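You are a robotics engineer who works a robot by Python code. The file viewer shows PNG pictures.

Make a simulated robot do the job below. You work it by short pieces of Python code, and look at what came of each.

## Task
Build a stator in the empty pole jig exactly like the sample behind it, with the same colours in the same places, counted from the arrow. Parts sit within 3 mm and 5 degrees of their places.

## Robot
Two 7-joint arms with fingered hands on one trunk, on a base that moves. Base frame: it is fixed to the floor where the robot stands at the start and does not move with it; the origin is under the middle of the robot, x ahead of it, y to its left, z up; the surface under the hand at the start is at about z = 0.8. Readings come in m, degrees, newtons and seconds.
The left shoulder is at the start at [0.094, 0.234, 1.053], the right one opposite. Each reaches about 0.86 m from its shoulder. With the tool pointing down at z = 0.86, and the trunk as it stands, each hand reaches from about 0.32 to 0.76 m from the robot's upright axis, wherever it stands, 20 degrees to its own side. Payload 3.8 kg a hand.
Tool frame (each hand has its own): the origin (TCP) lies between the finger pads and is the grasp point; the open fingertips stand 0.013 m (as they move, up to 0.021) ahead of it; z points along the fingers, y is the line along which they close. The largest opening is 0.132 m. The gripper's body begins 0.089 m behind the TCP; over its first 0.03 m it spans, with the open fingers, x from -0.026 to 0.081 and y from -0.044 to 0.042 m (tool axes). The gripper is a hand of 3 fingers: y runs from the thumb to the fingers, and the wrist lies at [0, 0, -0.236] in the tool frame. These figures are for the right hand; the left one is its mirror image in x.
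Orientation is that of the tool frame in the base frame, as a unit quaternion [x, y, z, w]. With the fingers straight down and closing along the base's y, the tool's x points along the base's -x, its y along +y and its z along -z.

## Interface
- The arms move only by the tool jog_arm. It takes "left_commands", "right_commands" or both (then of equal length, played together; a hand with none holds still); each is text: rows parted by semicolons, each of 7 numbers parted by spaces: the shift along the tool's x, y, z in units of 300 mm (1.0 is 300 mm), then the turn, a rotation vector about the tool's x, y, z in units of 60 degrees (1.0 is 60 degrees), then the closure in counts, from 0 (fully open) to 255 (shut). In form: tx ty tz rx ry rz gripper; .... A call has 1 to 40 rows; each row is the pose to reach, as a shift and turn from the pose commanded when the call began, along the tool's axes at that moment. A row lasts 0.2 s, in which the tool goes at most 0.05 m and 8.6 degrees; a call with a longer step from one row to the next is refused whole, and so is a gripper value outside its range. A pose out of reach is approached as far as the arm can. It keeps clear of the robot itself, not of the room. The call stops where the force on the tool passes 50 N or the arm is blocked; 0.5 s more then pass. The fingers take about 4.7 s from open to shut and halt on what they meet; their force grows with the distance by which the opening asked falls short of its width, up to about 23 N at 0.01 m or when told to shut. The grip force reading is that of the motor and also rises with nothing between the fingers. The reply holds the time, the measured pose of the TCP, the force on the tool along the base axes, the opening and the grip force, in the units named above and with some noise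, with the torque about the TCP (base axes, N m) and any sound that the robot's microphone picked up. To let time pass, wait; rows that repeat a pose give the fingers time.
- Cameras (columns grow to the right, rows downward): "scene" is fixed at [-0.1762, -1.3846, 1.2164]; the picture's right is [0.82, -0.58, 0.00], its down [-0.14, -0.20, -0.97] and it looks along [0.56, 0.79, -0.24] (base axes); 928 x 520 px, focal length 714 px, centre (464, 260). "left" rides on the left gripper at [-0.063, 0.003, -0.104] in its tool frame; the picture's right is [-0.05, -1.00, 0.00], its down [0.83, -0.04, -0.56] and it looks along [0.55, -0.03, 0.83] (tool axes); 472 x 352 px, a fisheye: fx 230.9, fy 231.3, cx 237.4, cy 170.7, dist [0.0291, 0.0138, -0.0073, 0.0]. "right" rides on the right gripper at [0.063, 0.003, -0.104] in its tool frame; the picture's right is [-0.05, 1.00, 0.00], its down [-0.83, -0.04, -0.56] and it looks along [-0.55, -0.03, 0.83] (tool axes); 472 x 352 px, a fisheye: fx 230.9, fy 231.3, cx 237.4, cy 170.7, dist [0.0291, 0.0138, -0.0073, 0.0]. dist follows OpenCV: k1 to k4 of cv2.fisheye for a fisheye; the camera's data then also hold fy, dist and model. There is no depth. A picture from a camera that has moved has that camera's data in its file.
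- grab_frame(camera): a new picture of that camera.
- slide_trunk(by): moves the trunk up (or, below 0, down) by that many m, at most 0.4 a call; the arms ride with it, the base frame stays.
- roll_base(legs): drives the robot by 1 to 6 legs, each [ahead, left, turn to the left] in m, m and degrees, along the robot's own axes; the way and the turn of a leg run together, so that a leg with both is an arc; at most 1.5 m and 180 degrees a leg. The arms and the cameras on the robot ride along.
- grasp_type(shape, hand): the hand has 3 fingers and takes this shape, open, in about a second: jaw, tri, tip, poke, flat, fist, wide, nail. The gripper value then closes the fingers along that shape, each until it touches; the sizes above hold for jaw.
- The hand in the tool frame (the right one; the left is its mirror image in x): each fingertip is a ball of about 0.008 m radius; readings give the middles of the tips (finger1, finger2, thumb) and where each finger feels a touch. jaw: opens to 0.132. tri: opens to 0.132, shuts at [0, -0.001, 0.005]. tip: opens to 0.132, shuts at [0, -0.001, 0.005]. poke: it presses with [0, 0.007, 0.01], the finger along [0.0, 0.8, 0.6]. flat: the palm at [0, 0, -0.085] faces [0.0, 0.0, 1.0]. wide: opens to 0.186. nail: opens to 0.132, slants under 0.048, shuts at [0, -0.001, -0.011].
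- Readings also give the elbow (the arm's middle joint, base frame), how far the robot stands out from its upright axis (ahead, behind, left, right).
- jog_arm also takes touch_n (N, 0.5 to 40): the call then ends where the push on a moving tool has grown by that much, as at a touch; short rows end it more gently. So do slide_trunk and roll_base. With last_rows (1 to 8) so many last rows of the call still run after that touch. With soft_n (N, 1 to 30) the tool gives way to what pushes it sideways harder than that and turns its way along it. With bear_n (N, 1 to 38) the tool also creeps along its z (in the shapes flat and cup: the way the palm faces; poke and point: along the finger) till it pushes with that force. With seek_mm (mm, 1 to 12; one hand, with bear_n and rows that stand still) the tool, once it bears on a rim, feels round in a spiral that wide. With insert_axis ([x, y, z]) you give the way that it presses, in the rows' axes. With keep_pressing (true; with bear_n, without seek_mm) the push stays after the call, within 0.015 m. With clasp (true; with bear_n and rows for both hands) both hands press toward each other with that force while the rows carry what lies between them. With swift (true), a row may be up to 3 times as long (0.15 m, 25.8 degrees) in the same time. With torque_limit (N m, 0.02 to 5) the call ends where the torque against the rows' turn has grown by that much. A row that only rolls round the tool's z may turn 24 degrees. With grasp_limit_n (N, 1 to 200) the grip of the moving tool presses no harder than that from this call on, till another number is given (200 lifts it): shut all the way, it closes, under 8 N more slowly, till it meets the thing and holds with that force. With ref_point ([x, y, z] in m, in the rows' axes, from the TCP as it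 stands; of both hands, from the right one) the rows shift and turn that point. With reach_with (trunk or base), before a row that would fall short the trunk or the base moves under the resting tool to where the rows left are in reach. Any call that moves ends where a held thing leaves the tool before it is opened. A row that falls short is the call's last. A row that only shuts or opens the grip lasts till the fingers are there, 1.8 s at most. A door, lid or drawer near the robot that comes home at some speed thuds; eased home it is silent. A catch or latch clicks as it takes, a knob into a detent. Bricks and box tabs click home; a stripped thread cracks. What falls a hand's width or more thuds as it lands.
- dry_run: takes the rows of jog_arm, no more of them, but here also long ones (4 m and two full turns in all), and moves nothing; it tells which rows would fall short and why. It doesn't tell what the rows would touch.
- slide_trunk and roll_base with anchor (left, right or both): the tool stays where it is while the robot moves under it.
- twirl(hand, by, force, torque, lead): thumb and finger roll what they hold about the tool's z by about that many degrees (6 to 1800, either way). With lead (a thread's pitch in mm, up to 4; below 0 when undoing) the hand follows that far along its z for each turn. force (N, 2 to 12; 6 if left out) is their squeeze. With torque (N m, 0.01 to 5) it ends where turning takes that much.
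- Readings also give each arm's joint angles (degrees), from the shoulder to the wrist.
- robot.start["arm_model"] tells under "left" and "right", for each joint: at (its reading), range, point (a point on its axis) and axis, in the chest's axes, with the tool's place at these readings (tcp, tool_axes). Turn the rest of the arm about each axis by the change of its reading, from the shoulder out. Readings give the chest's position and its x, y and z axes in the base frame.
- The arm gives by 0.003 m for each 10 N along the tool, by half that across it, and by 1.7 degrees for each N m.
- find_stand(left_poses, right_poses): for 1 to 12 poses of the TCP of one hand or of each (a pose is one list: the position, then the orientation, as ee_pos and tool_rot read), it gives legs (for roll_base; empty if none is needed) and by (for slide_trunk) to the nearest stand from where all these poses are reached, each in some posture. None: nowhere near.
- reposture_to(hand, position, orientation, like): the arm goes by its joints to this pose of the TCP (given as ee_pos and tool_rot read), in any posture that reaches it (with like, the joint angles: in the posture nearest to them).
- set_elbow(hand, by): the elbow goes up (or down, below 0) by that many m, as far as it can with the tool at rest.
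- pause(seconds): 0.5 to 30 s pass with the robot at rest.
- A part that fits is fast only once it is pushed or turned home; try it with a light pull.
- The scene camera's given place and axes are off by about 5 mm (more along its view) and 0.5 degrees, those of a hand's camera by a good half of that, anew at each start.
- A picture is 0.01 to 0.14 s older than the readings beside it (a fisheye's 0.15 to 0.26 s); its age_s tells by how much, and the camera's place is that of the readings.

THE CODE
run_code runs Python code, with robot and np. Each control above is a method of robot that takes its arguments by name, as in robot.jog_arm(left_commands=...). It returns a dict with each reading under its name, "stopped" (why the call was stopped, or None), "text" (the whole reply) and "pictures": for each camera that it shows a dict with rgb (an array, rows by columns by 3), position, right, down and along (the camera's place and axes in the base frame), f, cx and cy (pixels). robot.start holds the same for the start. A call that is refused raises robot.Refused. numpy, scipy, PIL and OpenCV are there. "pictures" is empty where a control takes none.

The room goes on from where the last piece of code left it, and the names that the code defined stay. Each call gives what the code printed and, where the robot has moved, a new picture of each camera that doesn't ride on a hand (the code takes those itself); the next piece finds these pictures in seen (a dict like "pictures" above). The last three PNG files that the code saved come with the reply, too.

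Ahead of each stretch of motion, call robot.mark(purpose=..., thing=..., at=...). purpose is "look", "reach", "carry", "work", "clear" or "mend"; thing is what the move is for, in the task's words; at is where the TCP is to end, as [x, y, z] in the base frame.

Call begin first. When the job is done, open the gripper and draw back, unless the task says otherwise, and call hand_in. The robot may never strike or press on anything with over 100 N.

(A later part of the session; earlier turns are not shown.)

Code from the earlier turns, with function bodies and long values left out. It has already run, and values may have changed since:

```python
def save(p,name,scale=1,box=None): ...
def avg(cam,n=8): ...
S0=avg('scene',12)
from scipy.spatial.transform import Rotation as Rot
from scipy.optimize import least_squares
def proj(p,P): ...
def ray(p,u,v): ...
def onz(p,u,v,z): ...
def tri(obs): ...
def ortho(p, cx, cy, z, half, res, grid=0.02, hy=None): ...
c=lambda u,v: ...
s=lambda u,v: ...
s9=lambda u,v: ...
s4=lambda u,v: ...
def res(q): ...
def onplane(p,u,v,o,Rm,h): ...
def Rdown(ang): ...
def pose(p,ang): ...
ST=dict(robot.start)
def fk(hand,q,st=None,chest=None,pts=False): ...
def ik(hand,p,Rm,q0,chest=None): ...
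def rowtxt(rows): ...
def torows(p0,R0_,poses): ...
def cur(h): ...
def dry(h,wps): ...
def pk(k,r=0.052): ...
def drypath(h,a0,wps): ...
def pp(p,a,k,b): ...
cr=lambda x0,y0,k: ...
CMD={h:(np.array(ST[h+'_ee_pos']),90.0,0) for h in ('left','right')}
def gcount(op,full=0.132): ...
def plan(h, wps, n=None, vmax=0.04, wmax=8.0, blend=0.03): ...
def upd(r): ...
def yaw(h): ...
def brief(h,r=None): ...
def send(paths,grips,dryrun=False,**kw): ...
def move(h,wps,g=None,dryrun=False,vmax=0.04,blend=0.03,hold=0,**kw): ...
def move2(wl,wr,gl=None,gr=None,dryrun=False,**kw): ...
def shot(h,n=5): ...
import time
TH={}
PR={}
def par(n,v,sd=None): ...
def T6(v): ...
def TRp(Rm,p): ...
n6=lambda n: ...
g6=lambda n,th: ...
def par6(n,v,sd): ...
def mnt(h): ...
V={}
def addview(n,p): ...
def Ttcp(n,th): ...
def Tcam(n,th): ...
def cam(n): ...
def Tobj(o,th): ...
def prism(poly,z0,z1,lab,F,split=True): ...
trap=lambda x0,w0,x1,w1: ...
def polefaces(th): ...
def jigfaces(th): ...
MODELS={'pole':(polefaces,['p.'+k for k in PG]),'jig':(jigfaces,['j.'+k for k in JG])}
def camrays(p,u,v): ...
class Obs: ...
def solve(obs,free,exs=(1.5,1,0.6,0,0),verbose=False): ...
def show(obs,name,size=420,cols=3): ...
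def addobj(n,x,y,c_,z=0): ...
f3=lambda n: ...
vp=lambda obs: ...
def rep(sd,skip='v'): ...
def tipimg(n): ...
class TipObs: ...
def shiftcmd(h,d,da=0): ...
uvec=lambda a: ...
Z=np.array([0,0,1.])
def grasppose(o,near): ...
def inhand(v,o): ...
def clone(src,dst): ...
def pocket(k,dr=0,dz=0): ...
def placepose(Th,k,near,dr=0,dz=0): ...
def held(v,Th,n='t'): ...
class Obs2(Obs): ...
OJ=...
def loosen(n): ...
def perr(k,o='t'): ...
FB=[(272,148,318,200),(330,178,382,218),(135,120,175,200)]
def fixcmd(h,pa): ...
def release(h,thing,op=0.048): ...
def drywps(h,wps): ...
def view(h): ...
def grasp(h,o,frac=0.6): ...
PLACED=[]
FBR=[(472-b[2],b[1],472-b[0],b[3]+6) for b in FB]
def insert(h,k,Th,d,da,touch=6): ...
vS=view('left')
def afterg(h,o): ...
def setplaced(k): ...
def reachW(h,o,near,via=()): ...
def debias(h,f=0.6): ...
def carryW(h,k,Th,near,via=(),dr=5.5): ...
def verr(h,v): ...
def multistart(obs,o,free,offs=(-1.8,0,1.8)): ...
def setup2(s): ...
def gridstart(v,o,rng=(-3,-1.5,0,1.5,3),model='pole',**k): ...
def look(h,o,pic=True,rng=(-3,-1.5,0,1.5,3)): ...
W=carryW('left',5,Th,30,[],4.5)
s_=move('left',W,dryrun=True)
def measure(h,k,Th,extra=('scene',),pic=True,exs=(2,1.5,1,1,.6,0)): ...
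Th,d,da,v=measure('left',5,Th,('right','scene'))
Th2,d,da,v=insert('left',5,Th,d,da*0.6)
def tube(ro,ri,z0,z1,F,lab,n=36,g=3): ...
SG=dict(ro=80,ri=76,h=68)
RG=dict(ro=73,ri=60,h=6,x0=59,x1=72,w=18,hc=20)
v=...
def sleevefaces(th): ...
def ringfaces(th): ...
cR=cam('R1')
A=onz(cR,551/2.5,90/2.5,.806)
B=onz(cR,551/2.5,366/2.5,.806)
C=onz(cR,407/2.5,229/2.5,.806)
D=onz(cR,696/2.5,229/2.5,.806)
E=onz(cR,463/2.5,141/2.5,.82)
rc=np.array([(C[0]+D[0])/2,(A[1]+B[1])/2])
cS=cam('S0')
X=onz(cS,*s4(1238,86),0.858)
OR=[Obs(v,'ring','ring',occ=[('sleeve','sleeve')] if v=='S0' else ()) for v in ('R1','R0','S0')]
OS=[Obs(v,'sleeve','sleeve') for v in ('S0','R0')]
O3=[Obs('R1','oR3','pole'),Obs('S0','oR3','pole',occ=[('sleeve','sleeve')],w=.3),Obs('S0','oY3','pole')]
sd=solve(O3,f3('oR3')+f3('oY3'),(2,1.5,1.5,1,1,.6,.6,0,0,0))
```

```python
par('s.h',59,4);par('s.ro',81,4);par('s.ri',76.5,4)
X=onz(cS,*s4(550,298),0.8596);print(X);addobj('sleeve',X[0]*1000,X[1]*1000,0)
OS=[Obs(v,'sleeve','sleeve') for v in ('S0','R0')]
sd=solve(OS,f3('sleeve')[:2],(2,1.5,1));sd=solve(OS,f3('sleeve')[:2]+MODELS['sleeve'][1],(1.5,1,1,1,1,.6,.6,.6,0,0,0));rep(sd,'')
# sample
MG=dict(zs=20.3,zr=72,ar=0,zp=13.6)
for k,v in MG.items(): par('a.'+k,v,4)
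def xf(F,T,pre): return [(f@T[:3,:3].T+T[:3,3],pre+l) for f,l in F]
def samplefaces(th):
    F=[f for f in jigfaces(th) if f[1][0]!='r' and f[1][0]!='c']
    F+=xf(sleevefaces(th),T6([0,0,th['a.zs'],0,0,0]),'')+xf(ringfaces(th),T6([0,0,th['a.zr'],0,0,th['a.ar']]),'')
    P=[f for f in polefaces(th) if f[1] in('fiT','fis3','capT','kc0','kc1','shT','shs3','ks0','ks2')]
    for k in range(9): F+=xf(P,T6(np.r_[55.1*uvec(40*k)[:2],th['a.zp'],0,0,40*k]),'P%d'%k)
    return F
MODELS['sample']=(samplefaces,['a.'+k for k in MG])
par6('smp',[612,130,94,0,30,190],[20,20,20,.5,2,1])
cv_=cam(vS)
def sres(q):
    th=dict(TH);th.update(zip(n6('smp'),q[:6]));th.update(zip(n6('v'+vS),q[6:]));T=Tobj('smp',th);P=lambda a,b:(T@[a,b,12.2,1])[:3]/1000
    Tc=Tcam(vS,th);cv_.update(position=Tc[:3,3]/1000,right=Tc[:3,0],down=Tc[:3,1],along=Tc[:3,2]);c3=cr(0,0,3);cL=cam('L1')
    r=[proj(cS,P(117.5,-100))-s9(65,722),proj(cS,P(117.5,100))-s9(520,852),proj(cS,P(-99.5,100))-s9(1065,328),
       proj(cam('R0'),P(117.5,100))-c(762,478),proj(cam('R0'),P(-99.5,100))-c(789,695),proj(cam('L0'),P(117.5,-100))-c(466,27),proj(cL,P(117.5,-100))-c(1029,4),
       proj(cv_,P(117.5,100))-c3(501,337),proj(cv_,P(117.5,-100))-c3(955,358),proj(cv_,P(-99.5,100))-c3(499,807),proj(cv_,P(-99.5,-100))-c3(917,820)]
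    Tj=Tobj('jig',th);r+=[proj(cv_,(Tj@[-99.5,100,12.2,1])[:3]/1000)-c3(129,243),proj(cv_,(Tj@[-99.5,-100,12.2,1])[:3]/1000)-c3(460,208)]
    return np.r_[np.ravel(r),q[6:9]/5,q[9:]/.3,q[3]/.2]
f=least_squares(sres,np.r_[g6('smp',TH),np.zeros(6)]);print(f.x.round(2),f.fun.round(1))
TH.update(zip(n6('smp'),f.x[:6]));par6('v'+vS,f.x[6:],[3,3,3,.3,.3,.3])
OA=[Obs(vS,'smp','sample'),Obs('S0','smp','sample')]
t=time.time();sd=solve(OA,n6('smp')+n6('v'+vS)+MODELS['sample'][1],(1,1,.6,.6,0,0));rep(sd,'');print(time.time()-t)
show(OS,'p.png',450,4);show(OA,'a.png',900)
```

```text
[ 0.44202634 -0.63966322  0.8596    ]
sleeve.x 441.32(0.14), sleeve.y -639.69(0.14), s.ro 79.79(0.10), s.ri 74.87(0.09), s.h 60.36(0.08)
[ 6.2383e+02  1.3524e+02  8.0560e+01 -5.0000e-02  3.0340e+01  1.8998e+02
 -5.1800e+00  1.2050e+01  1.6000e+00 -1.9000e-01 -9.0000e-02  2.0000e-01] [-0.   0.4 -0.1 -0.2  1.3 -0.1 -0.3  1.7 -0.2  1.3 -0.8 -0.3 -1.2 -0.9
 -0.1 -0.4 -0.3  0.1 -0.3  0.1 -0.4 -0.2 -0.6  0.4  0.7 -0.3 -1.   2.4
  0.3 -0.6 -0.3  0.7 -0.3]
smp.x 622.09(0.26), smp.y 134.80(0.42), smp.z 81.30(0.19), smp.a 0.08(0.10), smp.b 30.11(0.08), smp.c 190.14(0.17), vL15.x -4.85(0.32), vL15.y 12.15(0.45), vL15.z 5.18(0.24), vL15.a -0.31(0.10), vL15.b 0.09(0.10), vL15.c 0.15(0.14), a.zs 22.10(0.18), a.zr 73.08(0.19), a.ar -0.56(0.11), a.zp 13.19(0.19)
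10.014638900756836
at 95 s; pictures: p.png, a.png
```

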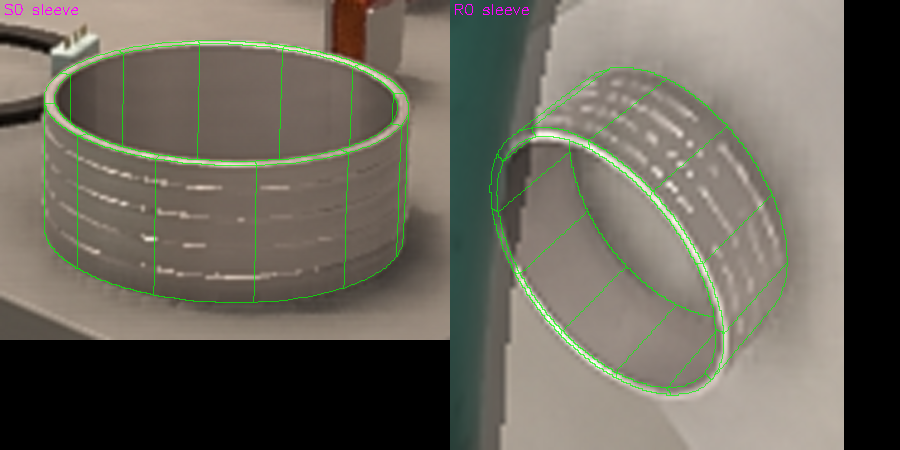

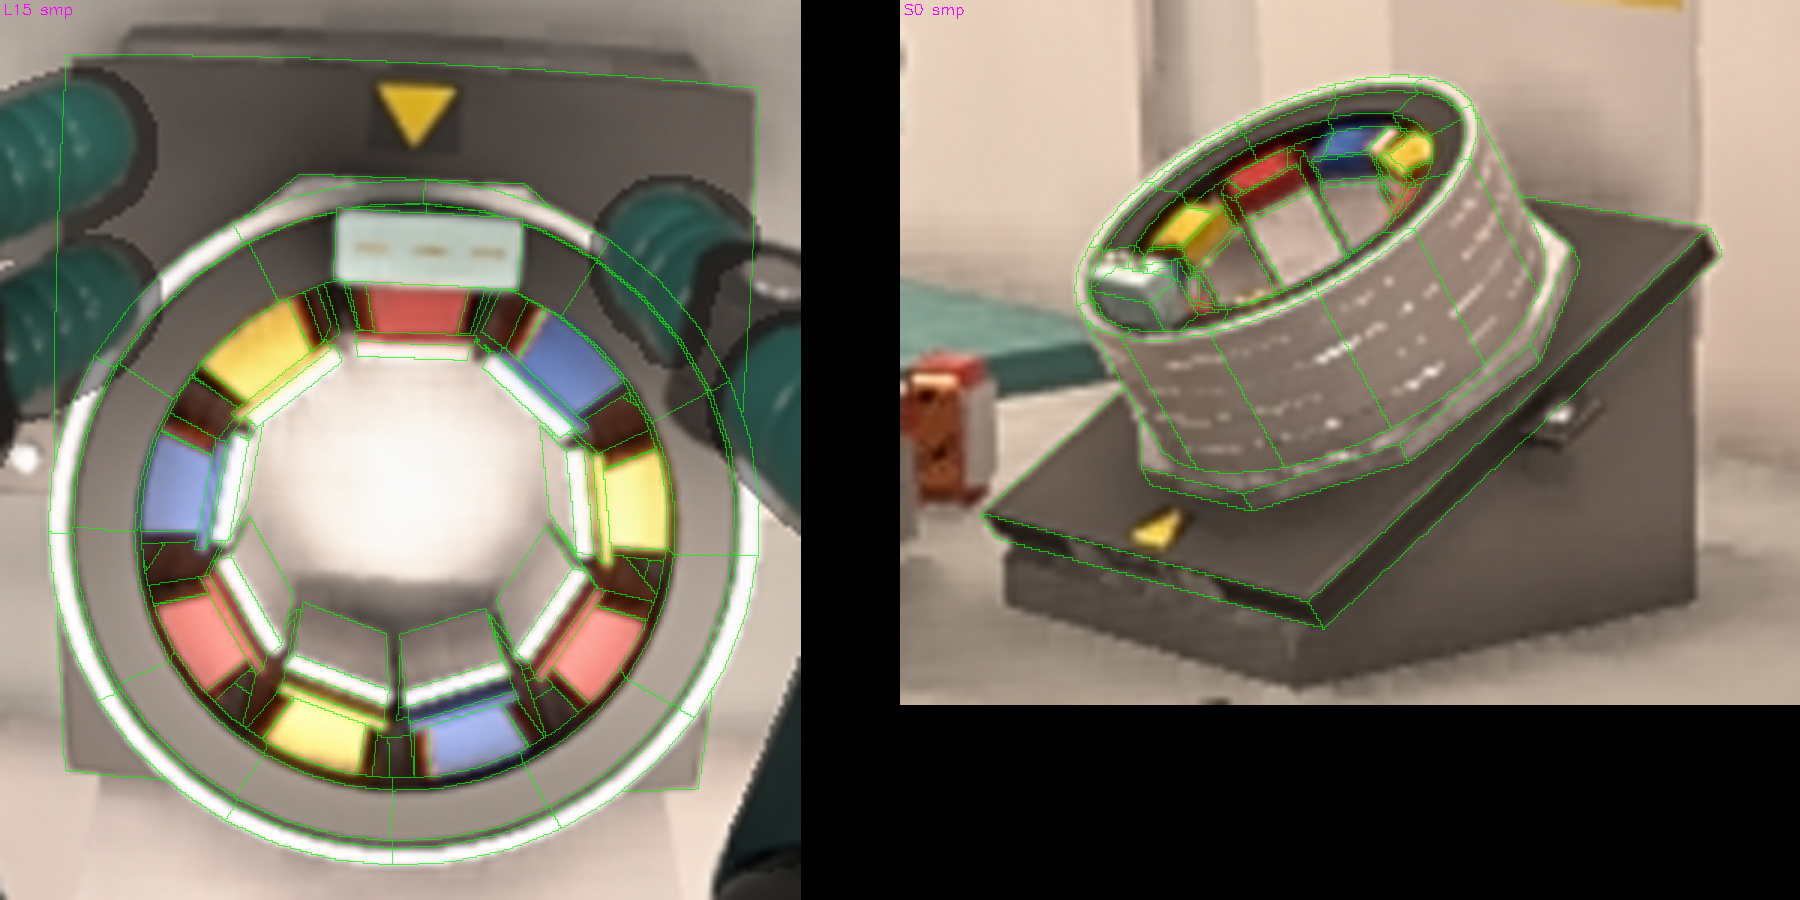

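```python
TG=dict(R3=((0.623,-0.533,0.842),-63),Y3=((0.866,-0.605,0.842),-138),Y3u=((0.866,-0.605,0.90),-138),p3=((0.442,-0.171,0.856),-50),p4=((0.462,-0.137,0.856),-10),p4u=((0.475,-0.139,0.935),-10),
 sl=((0.441,-0.640,0.845),-90),slj=((0.405,-0.127,0.87),-60),slju=((0.405,-0.127,0.94),-60),rg=((0.49,-0.461,0.82),-57),rgj=((0.34,-0.138,0.895),-170))
print(robot.find_stand(right_poses=[pose(*v) for v in TG.values()])['text'])
C0=np.array(ST['chest axes']).T;o0=np.array(ST['chest position'])
def chestat(x,y,hd):
    Rz=Rot.from_euler('z',hd,degrees=True).as_matrix();return (Rz@o0+[x,y,0],Rz@C0)
qR=np.array([120,75,-70,110,100,-90,100.])
for u0,w0,ph in [(0.05,-0.27,25),(0.05,-0.25,30),(0.06,-0.29,20),(0.05,-0.22,40),(0.05,-0.38,20),(0.0,-0.18,10)]:
    xy=u0*uvec(10)+w0*uvec(100);ch=chestat(xy[0],xy[1],10+ph);print('stand',xy.round(3),10+ph)
    for n,(p_,a_) in TG.items():
        best=None
        for j7 in (120,-120):
            q,e=ik('right',np.array(p_),Rdown(a_),np.r_[qR[:6],j7],ch)
            if best is None or e<best[1]-0.05: best=(q,e)
        print('   ',n,best[0].round(0),round(best[1],1))
for uv in [(362,460),(328,442)]: print(onz(cS,*uv,0))
save(S0,'s.png',3,(0,220,460,520))
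```

```text
legs: None
by: None
stand [ 0.096 -0.257  0.   ] 35
    R3 [111. 141. -97. 124. 102. -76. 103.] 0.0
    Y3 [ 94. 100. -84.  44. 114. -84. 138.] 0.0
    Y3u [102. 100. -81.  40. 106. -93. 138.] 0.0
    p3 [ 167.   60. -132.  140.  112.  -47.  172.] 0.0
    p4 [117.  65. -74. 133.  99. -87. 139.] 0.0
    p4u [125.  69. -69. 128. 111. -93. 134.] 0.0
    sl [  13.  147.  -98.  121.   29.   48. -172.] 63.3
    slj [ 119.   56.  -70.  135.  101.  -90. -158.] 0.0
    slju [ 124.   57.  -62.  131.  112.  -96. -160.] 0.0
    rg [ 59. 147. -65. 144. 121. -46. 101.] 30.9
    rgj [134.  50. -76. 140. 109. -80. -37.] 0.0
stand [ 0.093 -0.238  0.   ] 40
    R3 [ 86. 147. -90. 120. 114. -62.  91.] 6.9
    Y3 [ 89. 105. -91.  39. 125. -82. 131.] 0.0
    Y3u [ 98. 105. -86.  34. 114. -91. 130.] 0.0
    p3 [  81.   60.  -30.  144.  100. -115. -172.] 7.7
    p4 [115.  76. -73. 140. 100. -85. 140.] 0.0
    p4u [124.  80. -68. 135. 114. -92. 135.] 0.0
    sl [  15.  147. -107.  120.   28.   46. -172.] 45.8
    slj [ 117.   65.  -68.  143.  103.  -89. -155.] 0.0
    slju [ 123.   66.  -59.  139.  116.  -95. -157.] 0.0
    rg [ 88. 147. -90. 144. 106. -64. 109.] 37.7
    rgj [ 102.   38.  -42.  144.  108. -115.  -21.] 7.2
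stand [ 0.109 -0.275  0.   ] 30
    R3 [110. 132. -92. 126. 102. -75. 110.] 0.0
    Y3 [ 99.  95. -82.  51. 108. -85. 146.] 0.0
    Y3u [106.  96. -80.  48. 103. -93. 145.] 0.0
    p3 [ 162.   52. -122.  134.  114.  -49.  172.] 0.0
    p4 [119.  54. -75. 126.  98. -87. 138.] 0.0
    p4u [128.  58. -70. 121. 110. -93. 134.] 0.0
    sl [ 84. 147. -90. 139. 104. -72. 128.] 73.3
    slj [ 121.   46.  -71.  128.  100.  -90. -160.] 0.0
    slju [ 127.   47.  -64.  125.  110.  -96. -162.] 0.0
    rg [ 36. 147. -37. 144. 128. -40. 106.] 31.5
    rgj [136.  41. -77. 133. 108. -80. -39.] 0.0
stand [ 0.087 -0.208  0.   ] 50
    R3 [  17.  147.  -93.  108.   22.   45. -172.] 22.1
    Y3 [  78.  110. -122.   29.  164.  -78.  112.] 5.4
    Y3u [ 51. 106. -90.  11. 160. -93. 111.] 4.2
    p3 [  54.   88.   -8.  144.  112. -100.  172.] 42.4
    p4 [  63.   72.  -11.  144.  104. -115.  143.] 18.9
    p4u [  84.   94.  -20.  144.  120. -102.  138.] 0.0
    sl [  28.  146. -137.  121.   42.   43.  163.] 0.0
    slj [  81.   63.  -27.  144.  111. -115. -150.] 33.9
    slju [  95.   66.  -22.  144.  126. -115. -143.] 17.7
    rg [  26.  147.  -97.  133.   12.   27. -172.] 66.9
    rgj [  98.   46.  -37.  144.  121. -115.  -15.] 48.8
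stand [ 0.115 -0.366  0.   ] 30
    R3 [108. 119. -85. 131. 101. -76. 129.] 0.0
    Y3 [103.  93. -81.  63. 105. -84. 161.] 0.0
    Y3u [109.  93. -79.  60. 102. -93. 161.] 0.0
    p3 [ 151.   42. -109.  117.  115.  -59.  172.] 0.0
    p4 [122.  40. -76. 108.  97. -88. 135.] 0.0
    p4u [130.  42. -72. 103. 106. -94. 131.] 0.0
    sl [100. 147. -90. 144. 111. -78. 135.] 56.0
    slj [ 166.   27. -120.  109.  136.  -49.  172.] 0.0
    slju [ 166.   34. -111.  106.  136.  -62.  172.] 0.0
    rg [  44.   72.   -0.  144.   98. -114.  159.] 28.2
    rgj [135.  29. -77. 113. 106. -84. -47.] 0.0
stand [ 0.031 -0.177  0.   ] 20
    R3 [105. 112. -87.  97. 105. -78.  90.] 0.0
    Y3 [106.  69. -87.  11. 106. -77. 124.] 51.1
    Y3u [113.  71. -87.  11. 102. -81. 124.] 53.7
    p3 [116.  69. -75. 130.  99. -86. 157.] 0.0
    p4 [116.  63. -74. 122.  98. -88. 115.] 0.0
    p4u [123.  65. -69. 117. 107. -95. 111.] 0.0
    sl [ 87. 147. -90. 119. 114. -62.  97.] 0.8
    slj [ 144.   60. -101.  129.  108.  -69.  172.] 0.0
    slju [136.  63. -79. 126. 114. -86. 172.] 0.0
    rg [107. 124. -90. 132.  98. -72. 108.] 0.0
    rgj [129.  57. -74. 138. 108. -84. -61.] 0.0
[0.77227836 0.54218692 0.        ]
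[0.73190912 0.7172109  0.        ]
at 95 s; pictures: scene, s.png
```

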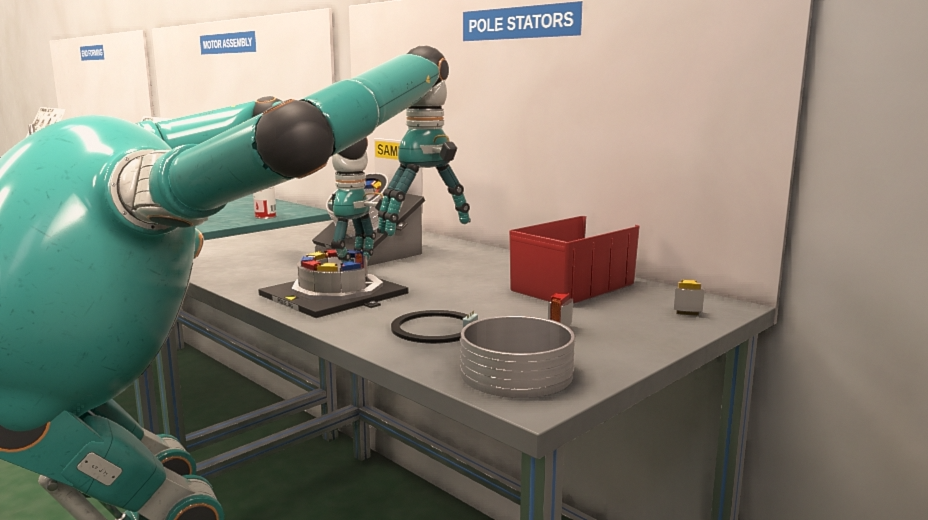

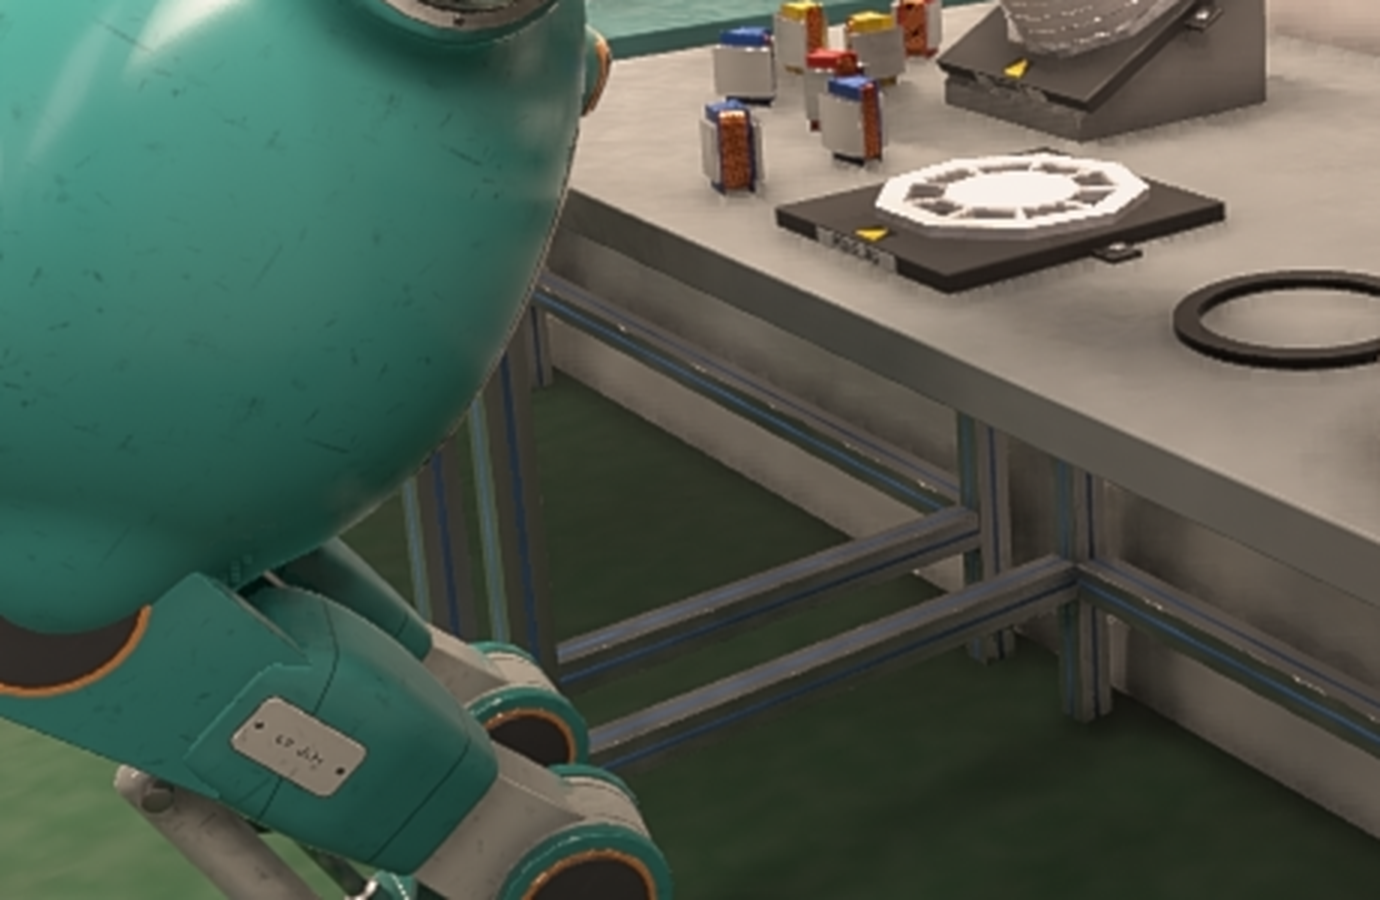

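```python
for uv in [(775,308),(640,277),(430,232),(540,433)]:
    X=onz(cS,*uv,0.8006);print(X.round(3),'u %.3f w %.3f'%(X@uvec(10),X@uvec(100)))
print('bin',tri([(cS,568,246),(cam('R1'),128/2.5,541/2.5)]),onz(cS,573,303,.8),onz(cS,634,283,.8),onz(cS,511,290,.8))
release('left','blue pole');setplaced(5);shiftcmd('left',[0,0,-0.8])
p0,a0,_=CMD['left']
wl=[(np.r_[p0[:2],0.915],a0),((0.42,0.0,0.985),80),((0.405,0.245,0.99),178)];wr=[((0.50,-0.48,0.985),15)]
s_=move2(wl,wr,gcount(0.09),gcount(0.06),dryrun=True);print(s_);assert s_.startswith('every')
robot.mark(purpose='clear',thing='blue pole',at=[0.405,0.245,0.99])
r=move2(wl,wr,gcount(0.09),gcount(0.06))
print(r['stands out'])
```

```text
[ 1.024 -0.679  0.801] u 0.890 w -0.847
[ 0.985 -0.39   0.801] u 0.902 w -0.555
[0.867 0.26  0.801] u 0.899 w 0.106
[ 0.351 -0.796  0.801] u 0.208 w -0.845
bin (array([ 0.91494639, -0.19130444,  0.81815293]), [array([-15. ,   9.3]), array([-15.9,  -0.2])]) [ 0.74096071 -0.44152698  0.8       ] [ 0.94020276 -0.41349782  0.8       ] [ 0.69905803 -0.30703364  0.8       ]
left pos [ 0.4562 -0.0987  0.8547] ang 30.0 tilt [0. 0.] F [-0.4, 0.8, 0.3] T [-0.02, 0.0, 0.02] open 0.0481 gf 0.0 q [131.2, 27.1, -86.2, 86.7, -76.3, 81.6, -63.6]
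t 95.9 stopped: None {'left_mean force': [-0.88, 0.63, 0.36], 'right_mean force': [0.11, -0.14, -0.05], "left joints allow a turn about the tool's z of": [110.0, -270.0]}
every row is in reach
left pos [0.4042 0.246  0.9898] ang 178.1 tilt [0.  0.2] F [-0.3, -0.2, -0.2] T [-0.01, -0.02, 0.0] open 0.0872 gf 0.1 q [150.8, 90.9, -97.1, 122.0, -61.2, 92.6, 58.2]
right pos [ 0.4989 -0.4781  0.9847] ang 15.0 tilt [-0.1  0.1] F [0.0, 0.1, 0.0] T [-0.01, 0.0, 0.01] open 0.0598 gf 0.1 q [102.8, 96.7, -52.8, 82.8, 100.0, -108.4, 0.0]
t 100.9 stopped: None {"left joints allow a turn about the tool's z of": [230.0, -110.0], "right joints allow a turn about the tool's z of": [170.0, -170.0]}
[0.572, 0.28, 0.561, 0.587]
at 101 s; pictures: scene
```

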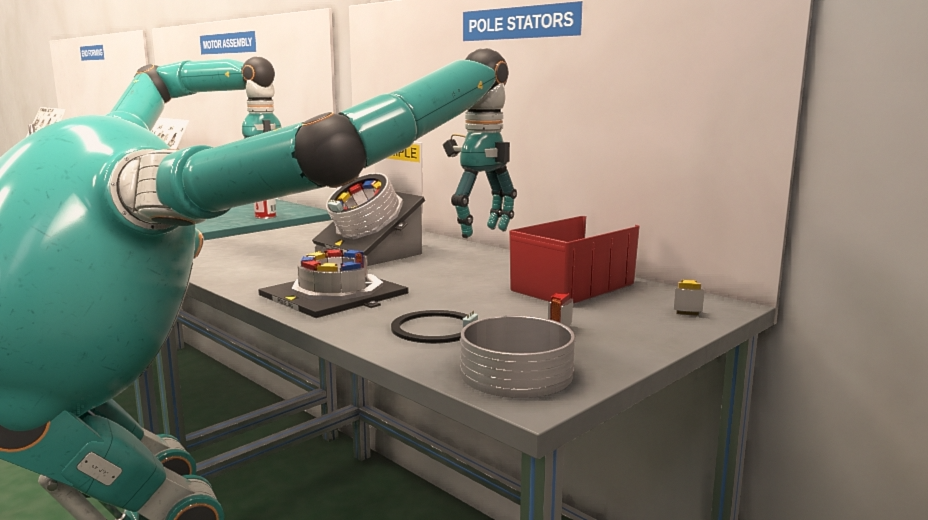

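```python
vA=view('right');vB=view('left');save(V[vA],'r.png',2);save(V[vB],'l.png',2)
def leg(x,y,hd):
    x0,y0,h0=ST['robot x, y, heading'];th=np.radians(hd-h0);d=Rot.from_euler('z',-h0-(hd-h0)/2,degrees=True).apply([x-x0,y-y0,0])/np.sinc(th/2/np.pi)
    return [float(d[0]),float(d[1]),float(hd-h0)]
lg=leg(0.103,-0.367,27);print(lg)
robot.mark(purpose='reach',thing='yellow pole',at=[0.866,-0.605,0.842])
r=robot.roll_base(legs=[lg]);upd(r);print(r['text'])
for h in ('left','right'):
    CMD[h]=(CMD[h][0],CMD[h][1]+27,CMD[h][2]);CMD[h]=(cur(h)[0],yaw(h),CMD[h][2]);brief(h)
vC=view('right');save(V[vC],'r2.png',2)
```

```text
[0.014512272215082764, -0.38660725358204295, 27.0]
clock: 104.9
left_ee_pos: [0.3544, 0.0313, 0.9894]
left_tool_rot: [0.842, -0.54, 0.0, -0.001]
left_contact_force: [1.1, -0.1, -0.1]
left_torque: [-0.02, 0.04, 0.04]
left_opening: 0.0872
left_gripper_force: 0.1
left_shape: jaw
left_fingertips: [[-0.012, 0.053, 0.0045], [0.0125, 0.0526, 0.0049], [-0.0003, -0.0541, 0.004]]
left_joint angles: [150.8, 90.9, -97.1, 121.9, -61.2, 92.7, 58.1]
left_elbow: [0.09, 0.1726, 1.1993]
right_ee_pos: [0.7624, -0.5724, 0.9865]
right_tool_rot: [0.407, 0.913, 0.0, 0.0]
right_contact_force: [0.3, 0.7, -0.9]
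right_torque: [-0.02, 0.01, -0.04]
right_opening: 0.0598
right_gripper_force: 0.1
right_shape: jaw
right_fingertips: [[0.0123, 0.0377, 0.0052], [-0.0124, 0.0379, 0.0046], [-0.0005, -0.0386, 0.004]]
right_joint angles: [102.8, 96.7, -52.8, 82.8, 100.0, -108.4, -0.2]
right_elbow: [0.5364, -0.7406, 1.1217]
trunk travel left (down, up): [-0.349, 0.132]
robot x, y, heading: [0.1014, -0.372, 26.8]
stands out: [0.572, 0.28, 0.562, 0.587]
chest position: [0.1431, -0.3485, 1.0476]
chest axes: [[0.7807, 0.392, -0.4867], [-0.4491, 0.8935, -0.0007], [0.4346, 0.2191, 0.8736]]
left pos [0.3544 0.0313 0.9894] ang 204.7 tilt [0.1 0.1] F [1.1, -0.1, -0.1] T [-0.02, 0.04, 0.04] open 0.0872 gf 0.1 q [150.8, 90.9, -97.1, 121.9, -61.2, 92.7, 58.1]
right pos [ 0.7624 -0.5724  0.9865] ang 41.9 tilt [0. 0.] F [0.3, 0.7, -0.9] T [-0.02, 0.01, -0.04] open 0.0598 gf 0.1 q [102.8, 96.7, -52.8, 82.8, 100.0, -108.4, -0.2]
at 105 s; pictures: scene, r.png, l.png, r2.png
```

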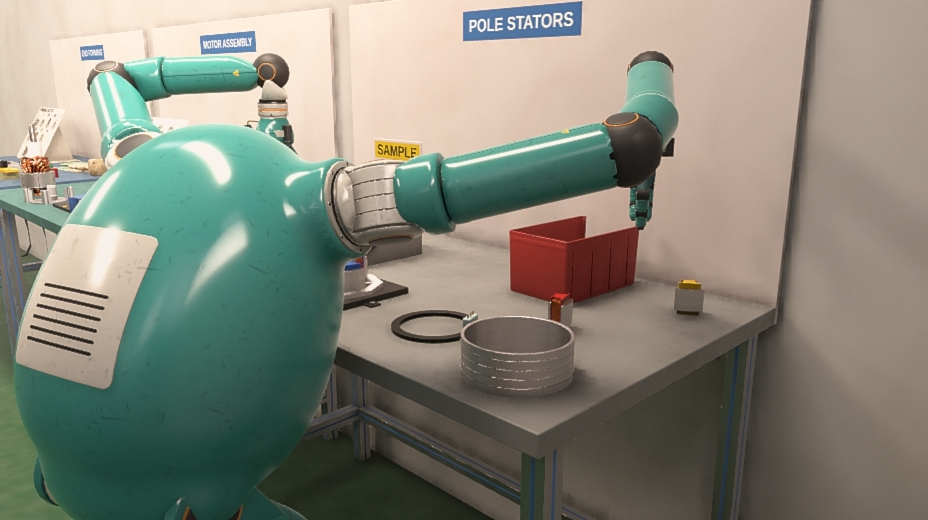

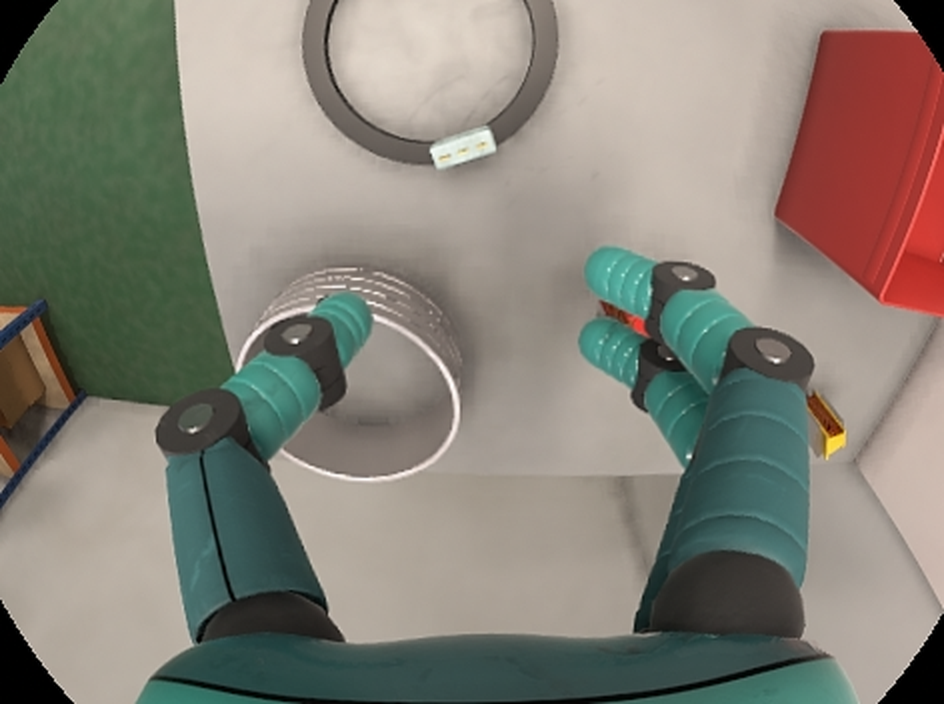

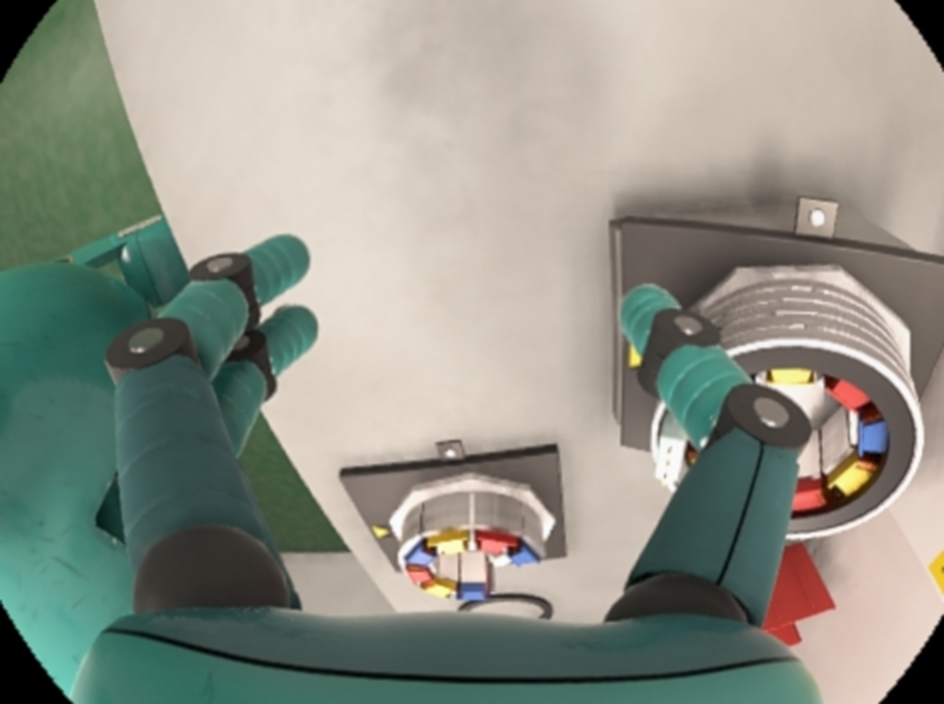

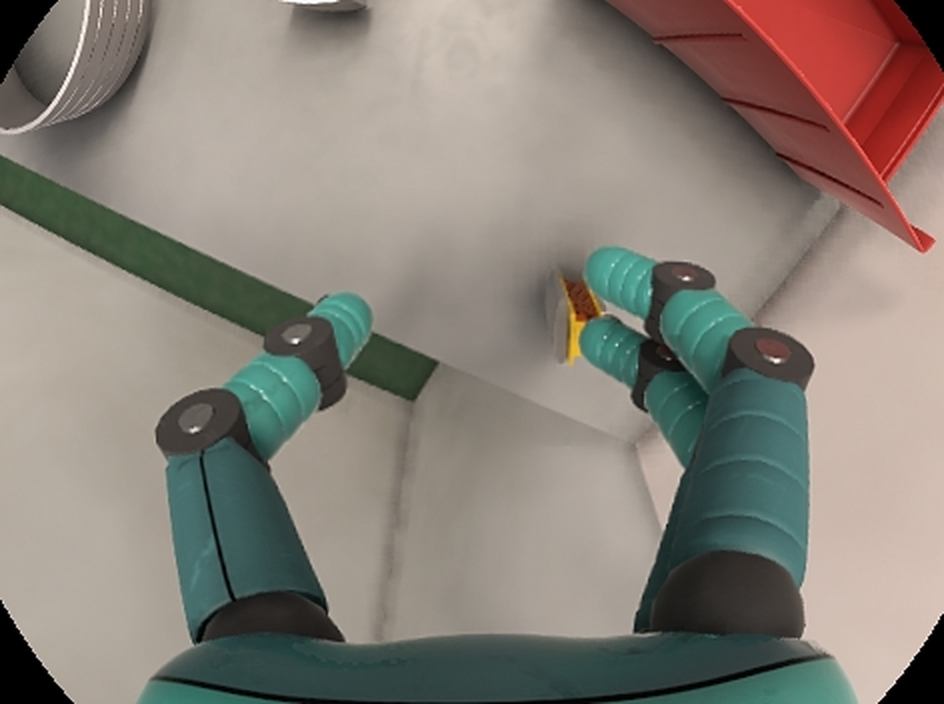

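```python
_torows=torows
def torows(p0,R0_,poses):
    rows=_torows(p0,R0_,poses);prev=0
    for r_ in rows:
        if abs(r_[3])+abs(r_[4])<1e-6:
            r_[5]+=6*round((prev-r_[5])/6);prev=r_[5]
    return rows
gridstart(vC,'oY3',(-8,-6,-4,-2,0,2,4,6,8));ob=Obs(vC,'oY3','pole');sd=solve([ob],f3('oY3'),(1,.6,.6,0,0,0));rep(sd,'');show([ob],'q.png',400)
p,a=grasppose('oY3',-138);p0,a0,_=CMD['right']
W=[(np.r_[p[:2],0.905],a),(np.r_[p[:2],0.885],a)]
s_=move('right',W+[(p,a),(p+0.09*Z,a)],dryrun=True);print(s_);assert s_.startswith('every')
robot.mark(purpose='reach',thing='yellow pole',at=p.tolist())
r=move('right',W,gcount(0.054),blend=0.02,hold=2)
v=look('right','oY3',rng=(-6,-4.5,-3,-1.5,0,1.5,3,4.5,6))
```

```text
grid (np.float64(43.71765774084322), 8, 2)
oY3.x 873.84(0.34), oY3.y -600.66(0.30), oY3.c 223.10(0.61)
every row is in reach
right pos [ 0.8738 -0.6035  0.8825] ang -136.9 tilt [-0.1  0. ] F [-1.1, 0.1, 0.2] T [-0.02, 0.01, 0.0] open 0.0538 gf 0.1 q [100.1, 80.2, -58.9, 48.2, 89.0, -97.9, 155.8]
t 110.3 stopped: None {'left_mean force': [0.11, 0.02, 0.25], 'right_mean force': [0.01, -0.28, 0.02], "right joints allow a turn about the tool's z of": [10.0, -320.0]}
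grid (np.float64(122.38361549176099), 0, 1.5)
oY3.x 873.28(0.08), oY3.y -599.38(0.09), oY3.c 223.35(0.13), vR58.z 0.20(0.18)
in tool: foot [-3.2 -2.5 81.7] grip [-3.3  0.1 40.2] yaw,pitch,roll [0.2 0.  0.1]
cmd err [ 1.9 -1.1 -2.5] rms 8.537775
at 110 s; pictures: scene, q.png, l.png, p.png
```

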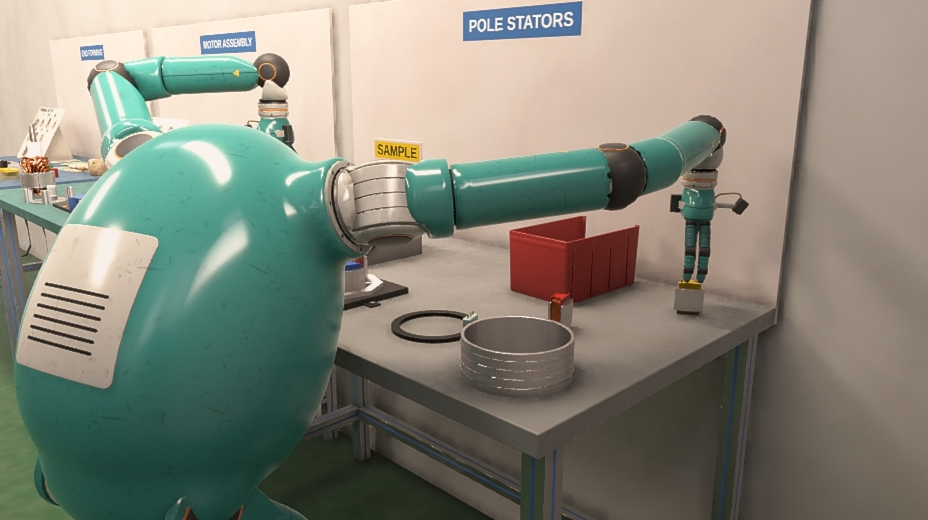

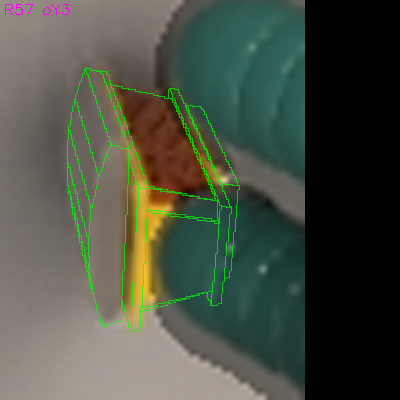

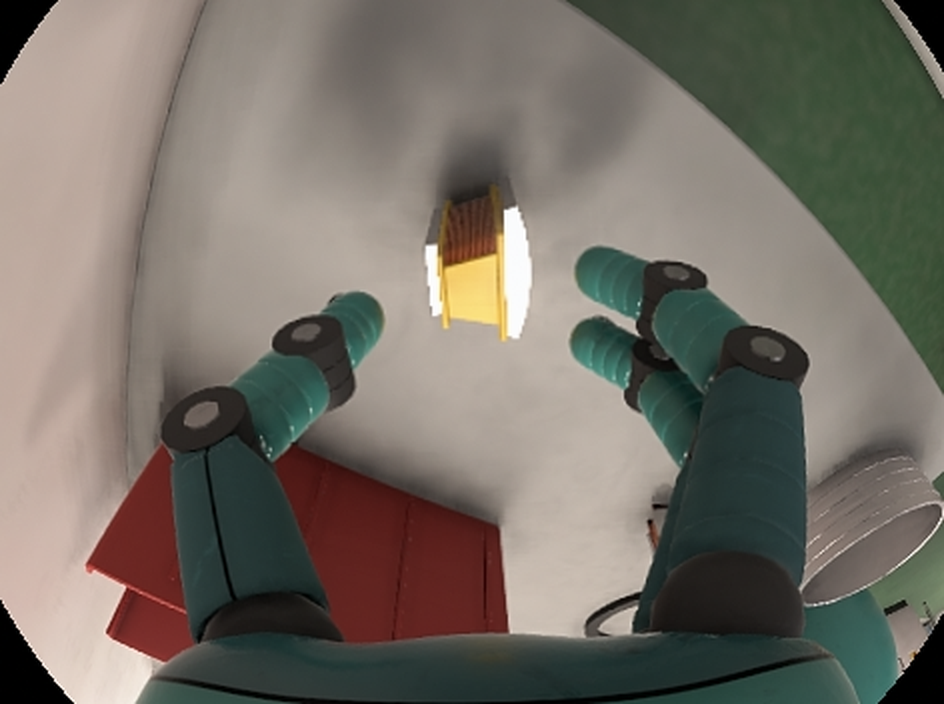

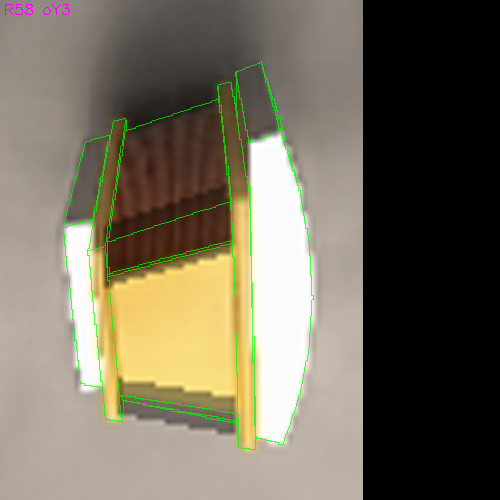

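```python
OT2=[TipObs('R58',[(-210,-110),(-200,-110),(-85,10)]),TipObs(vA,[(-200,-110),(-200,-130),None])]
gridstart(vA,'ring',(-3,-1.5,0,1.5,3),'ring');print(TH['ring.x'],TH['ring.y']);TH['ring.x']=454.25;TH['ring.y']=-406.3
for k in n6('v'+vA)[:3]: PR[k]=(0,2)
for k in n6('v'+vA)[5:]: PR[k]=(0,2)
oa=[Obs(vA,'ring','ring'),Obs(vA,'sleeve','sleeve')];sd=solve(oa,n6('v'+vA),(2,1.5,1,1,.6,0));rep(sd,'')
obs=[OJ[3],OJ[4],OR[0],OR[1],oa[0]]+OT2
sd=solve(obs,n6('mright')+n6('vR0')+n6('vR1')+n6('v'+vA)+f3('ring')+MODELS['ring'][1],(.6,0,0,0));rep(sd,'')
for o in OT2: print(o.res(TH).round(1))
save(np.vstack([tipimg('R58'),tipimg('R1')]),'t.png')
v=look('right','oY3');show(oa,'l.png',600)
```

```text
grid (np.float64(63.81555362290907), -1.5, 0)
452.7455962099222 -406.3150036010602
vR55.x 0.68(0.18), vR55.y -1.07(0.28), vR55.z -1.40(0.16), vR55.a -0.62(0.09), vR55.b -0.18(0.05), vR55.c -0.09(0.03)
mright.x -1.29(0.32), mright.y -0.66(0.33), mright.z -4.00(0.34), mright.a -0.29(0.12), mright.b 0.24(0.12), mright.c -0.27(0.11), vR0.x -0.19(0.34), vR0.y 0.36(0.27), vR0.z -0.03(0.34), vR0.a -0.00(0.11), vR0.b 0.12(0.12), vR0.c 0.02(0.12), vR1.x -0.91(0.27), vR1.y 0.32(0.29), vR1.z -0.38(0.32), vR1.a -0.12(0.11), vR1.b -0.17(0.12), vR1.c 0.06(0.12), vR55.x 0.40(0.63), vR55.y 1.71(0.58), vR55.z -0.14(0.45), vR55.a 0.01(0.15), vR55.b -0.02(0.15), vR55.c -1.12(0.27), ring.x 454.09(0.17), ring.y -406.49(0.11), ring.c -57.77(0.15), g.ro 74.96(0.08), g.ri 60.68(0.05), g.h 6.97(0.17), g.x0 58.25(0.13), g.x1 72.28(0.13), g.w 18.45(0.15), g.hc 23.26(0.60)
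[ 0.3  0.2  0.1 -0.1 -0.5 -0.8 -1.1 -0.1 -0.   0.   0.1  0.2 -0.  -0.3
  0.2  0.3  0.3  0.3  0.3  0.2  0.2]
[ 0.2  0.2 -0.  -0.1 -0.6 -0.7 -1.2 -0.  -0.1  0.3  0.1  0.2  0.2 -0. ]
grid (np.float64(100.2246772582955), 0, 0)
oY3.x 873.11(0.08), oY3.y -599.85(0.08), oY3.c 223.39(0.12), vR59.z 0.08(0.18)
in tool: foot [-3.  -2.1 81.8] grip [-3.   0.6 40.3] yaw,pitch,roll [0.3 0.  0.1]
cmd err [ 1.9 -1.1 -2.5] rms 8.453086
at 110 s; pictures: t.png, p.png, l.png
```

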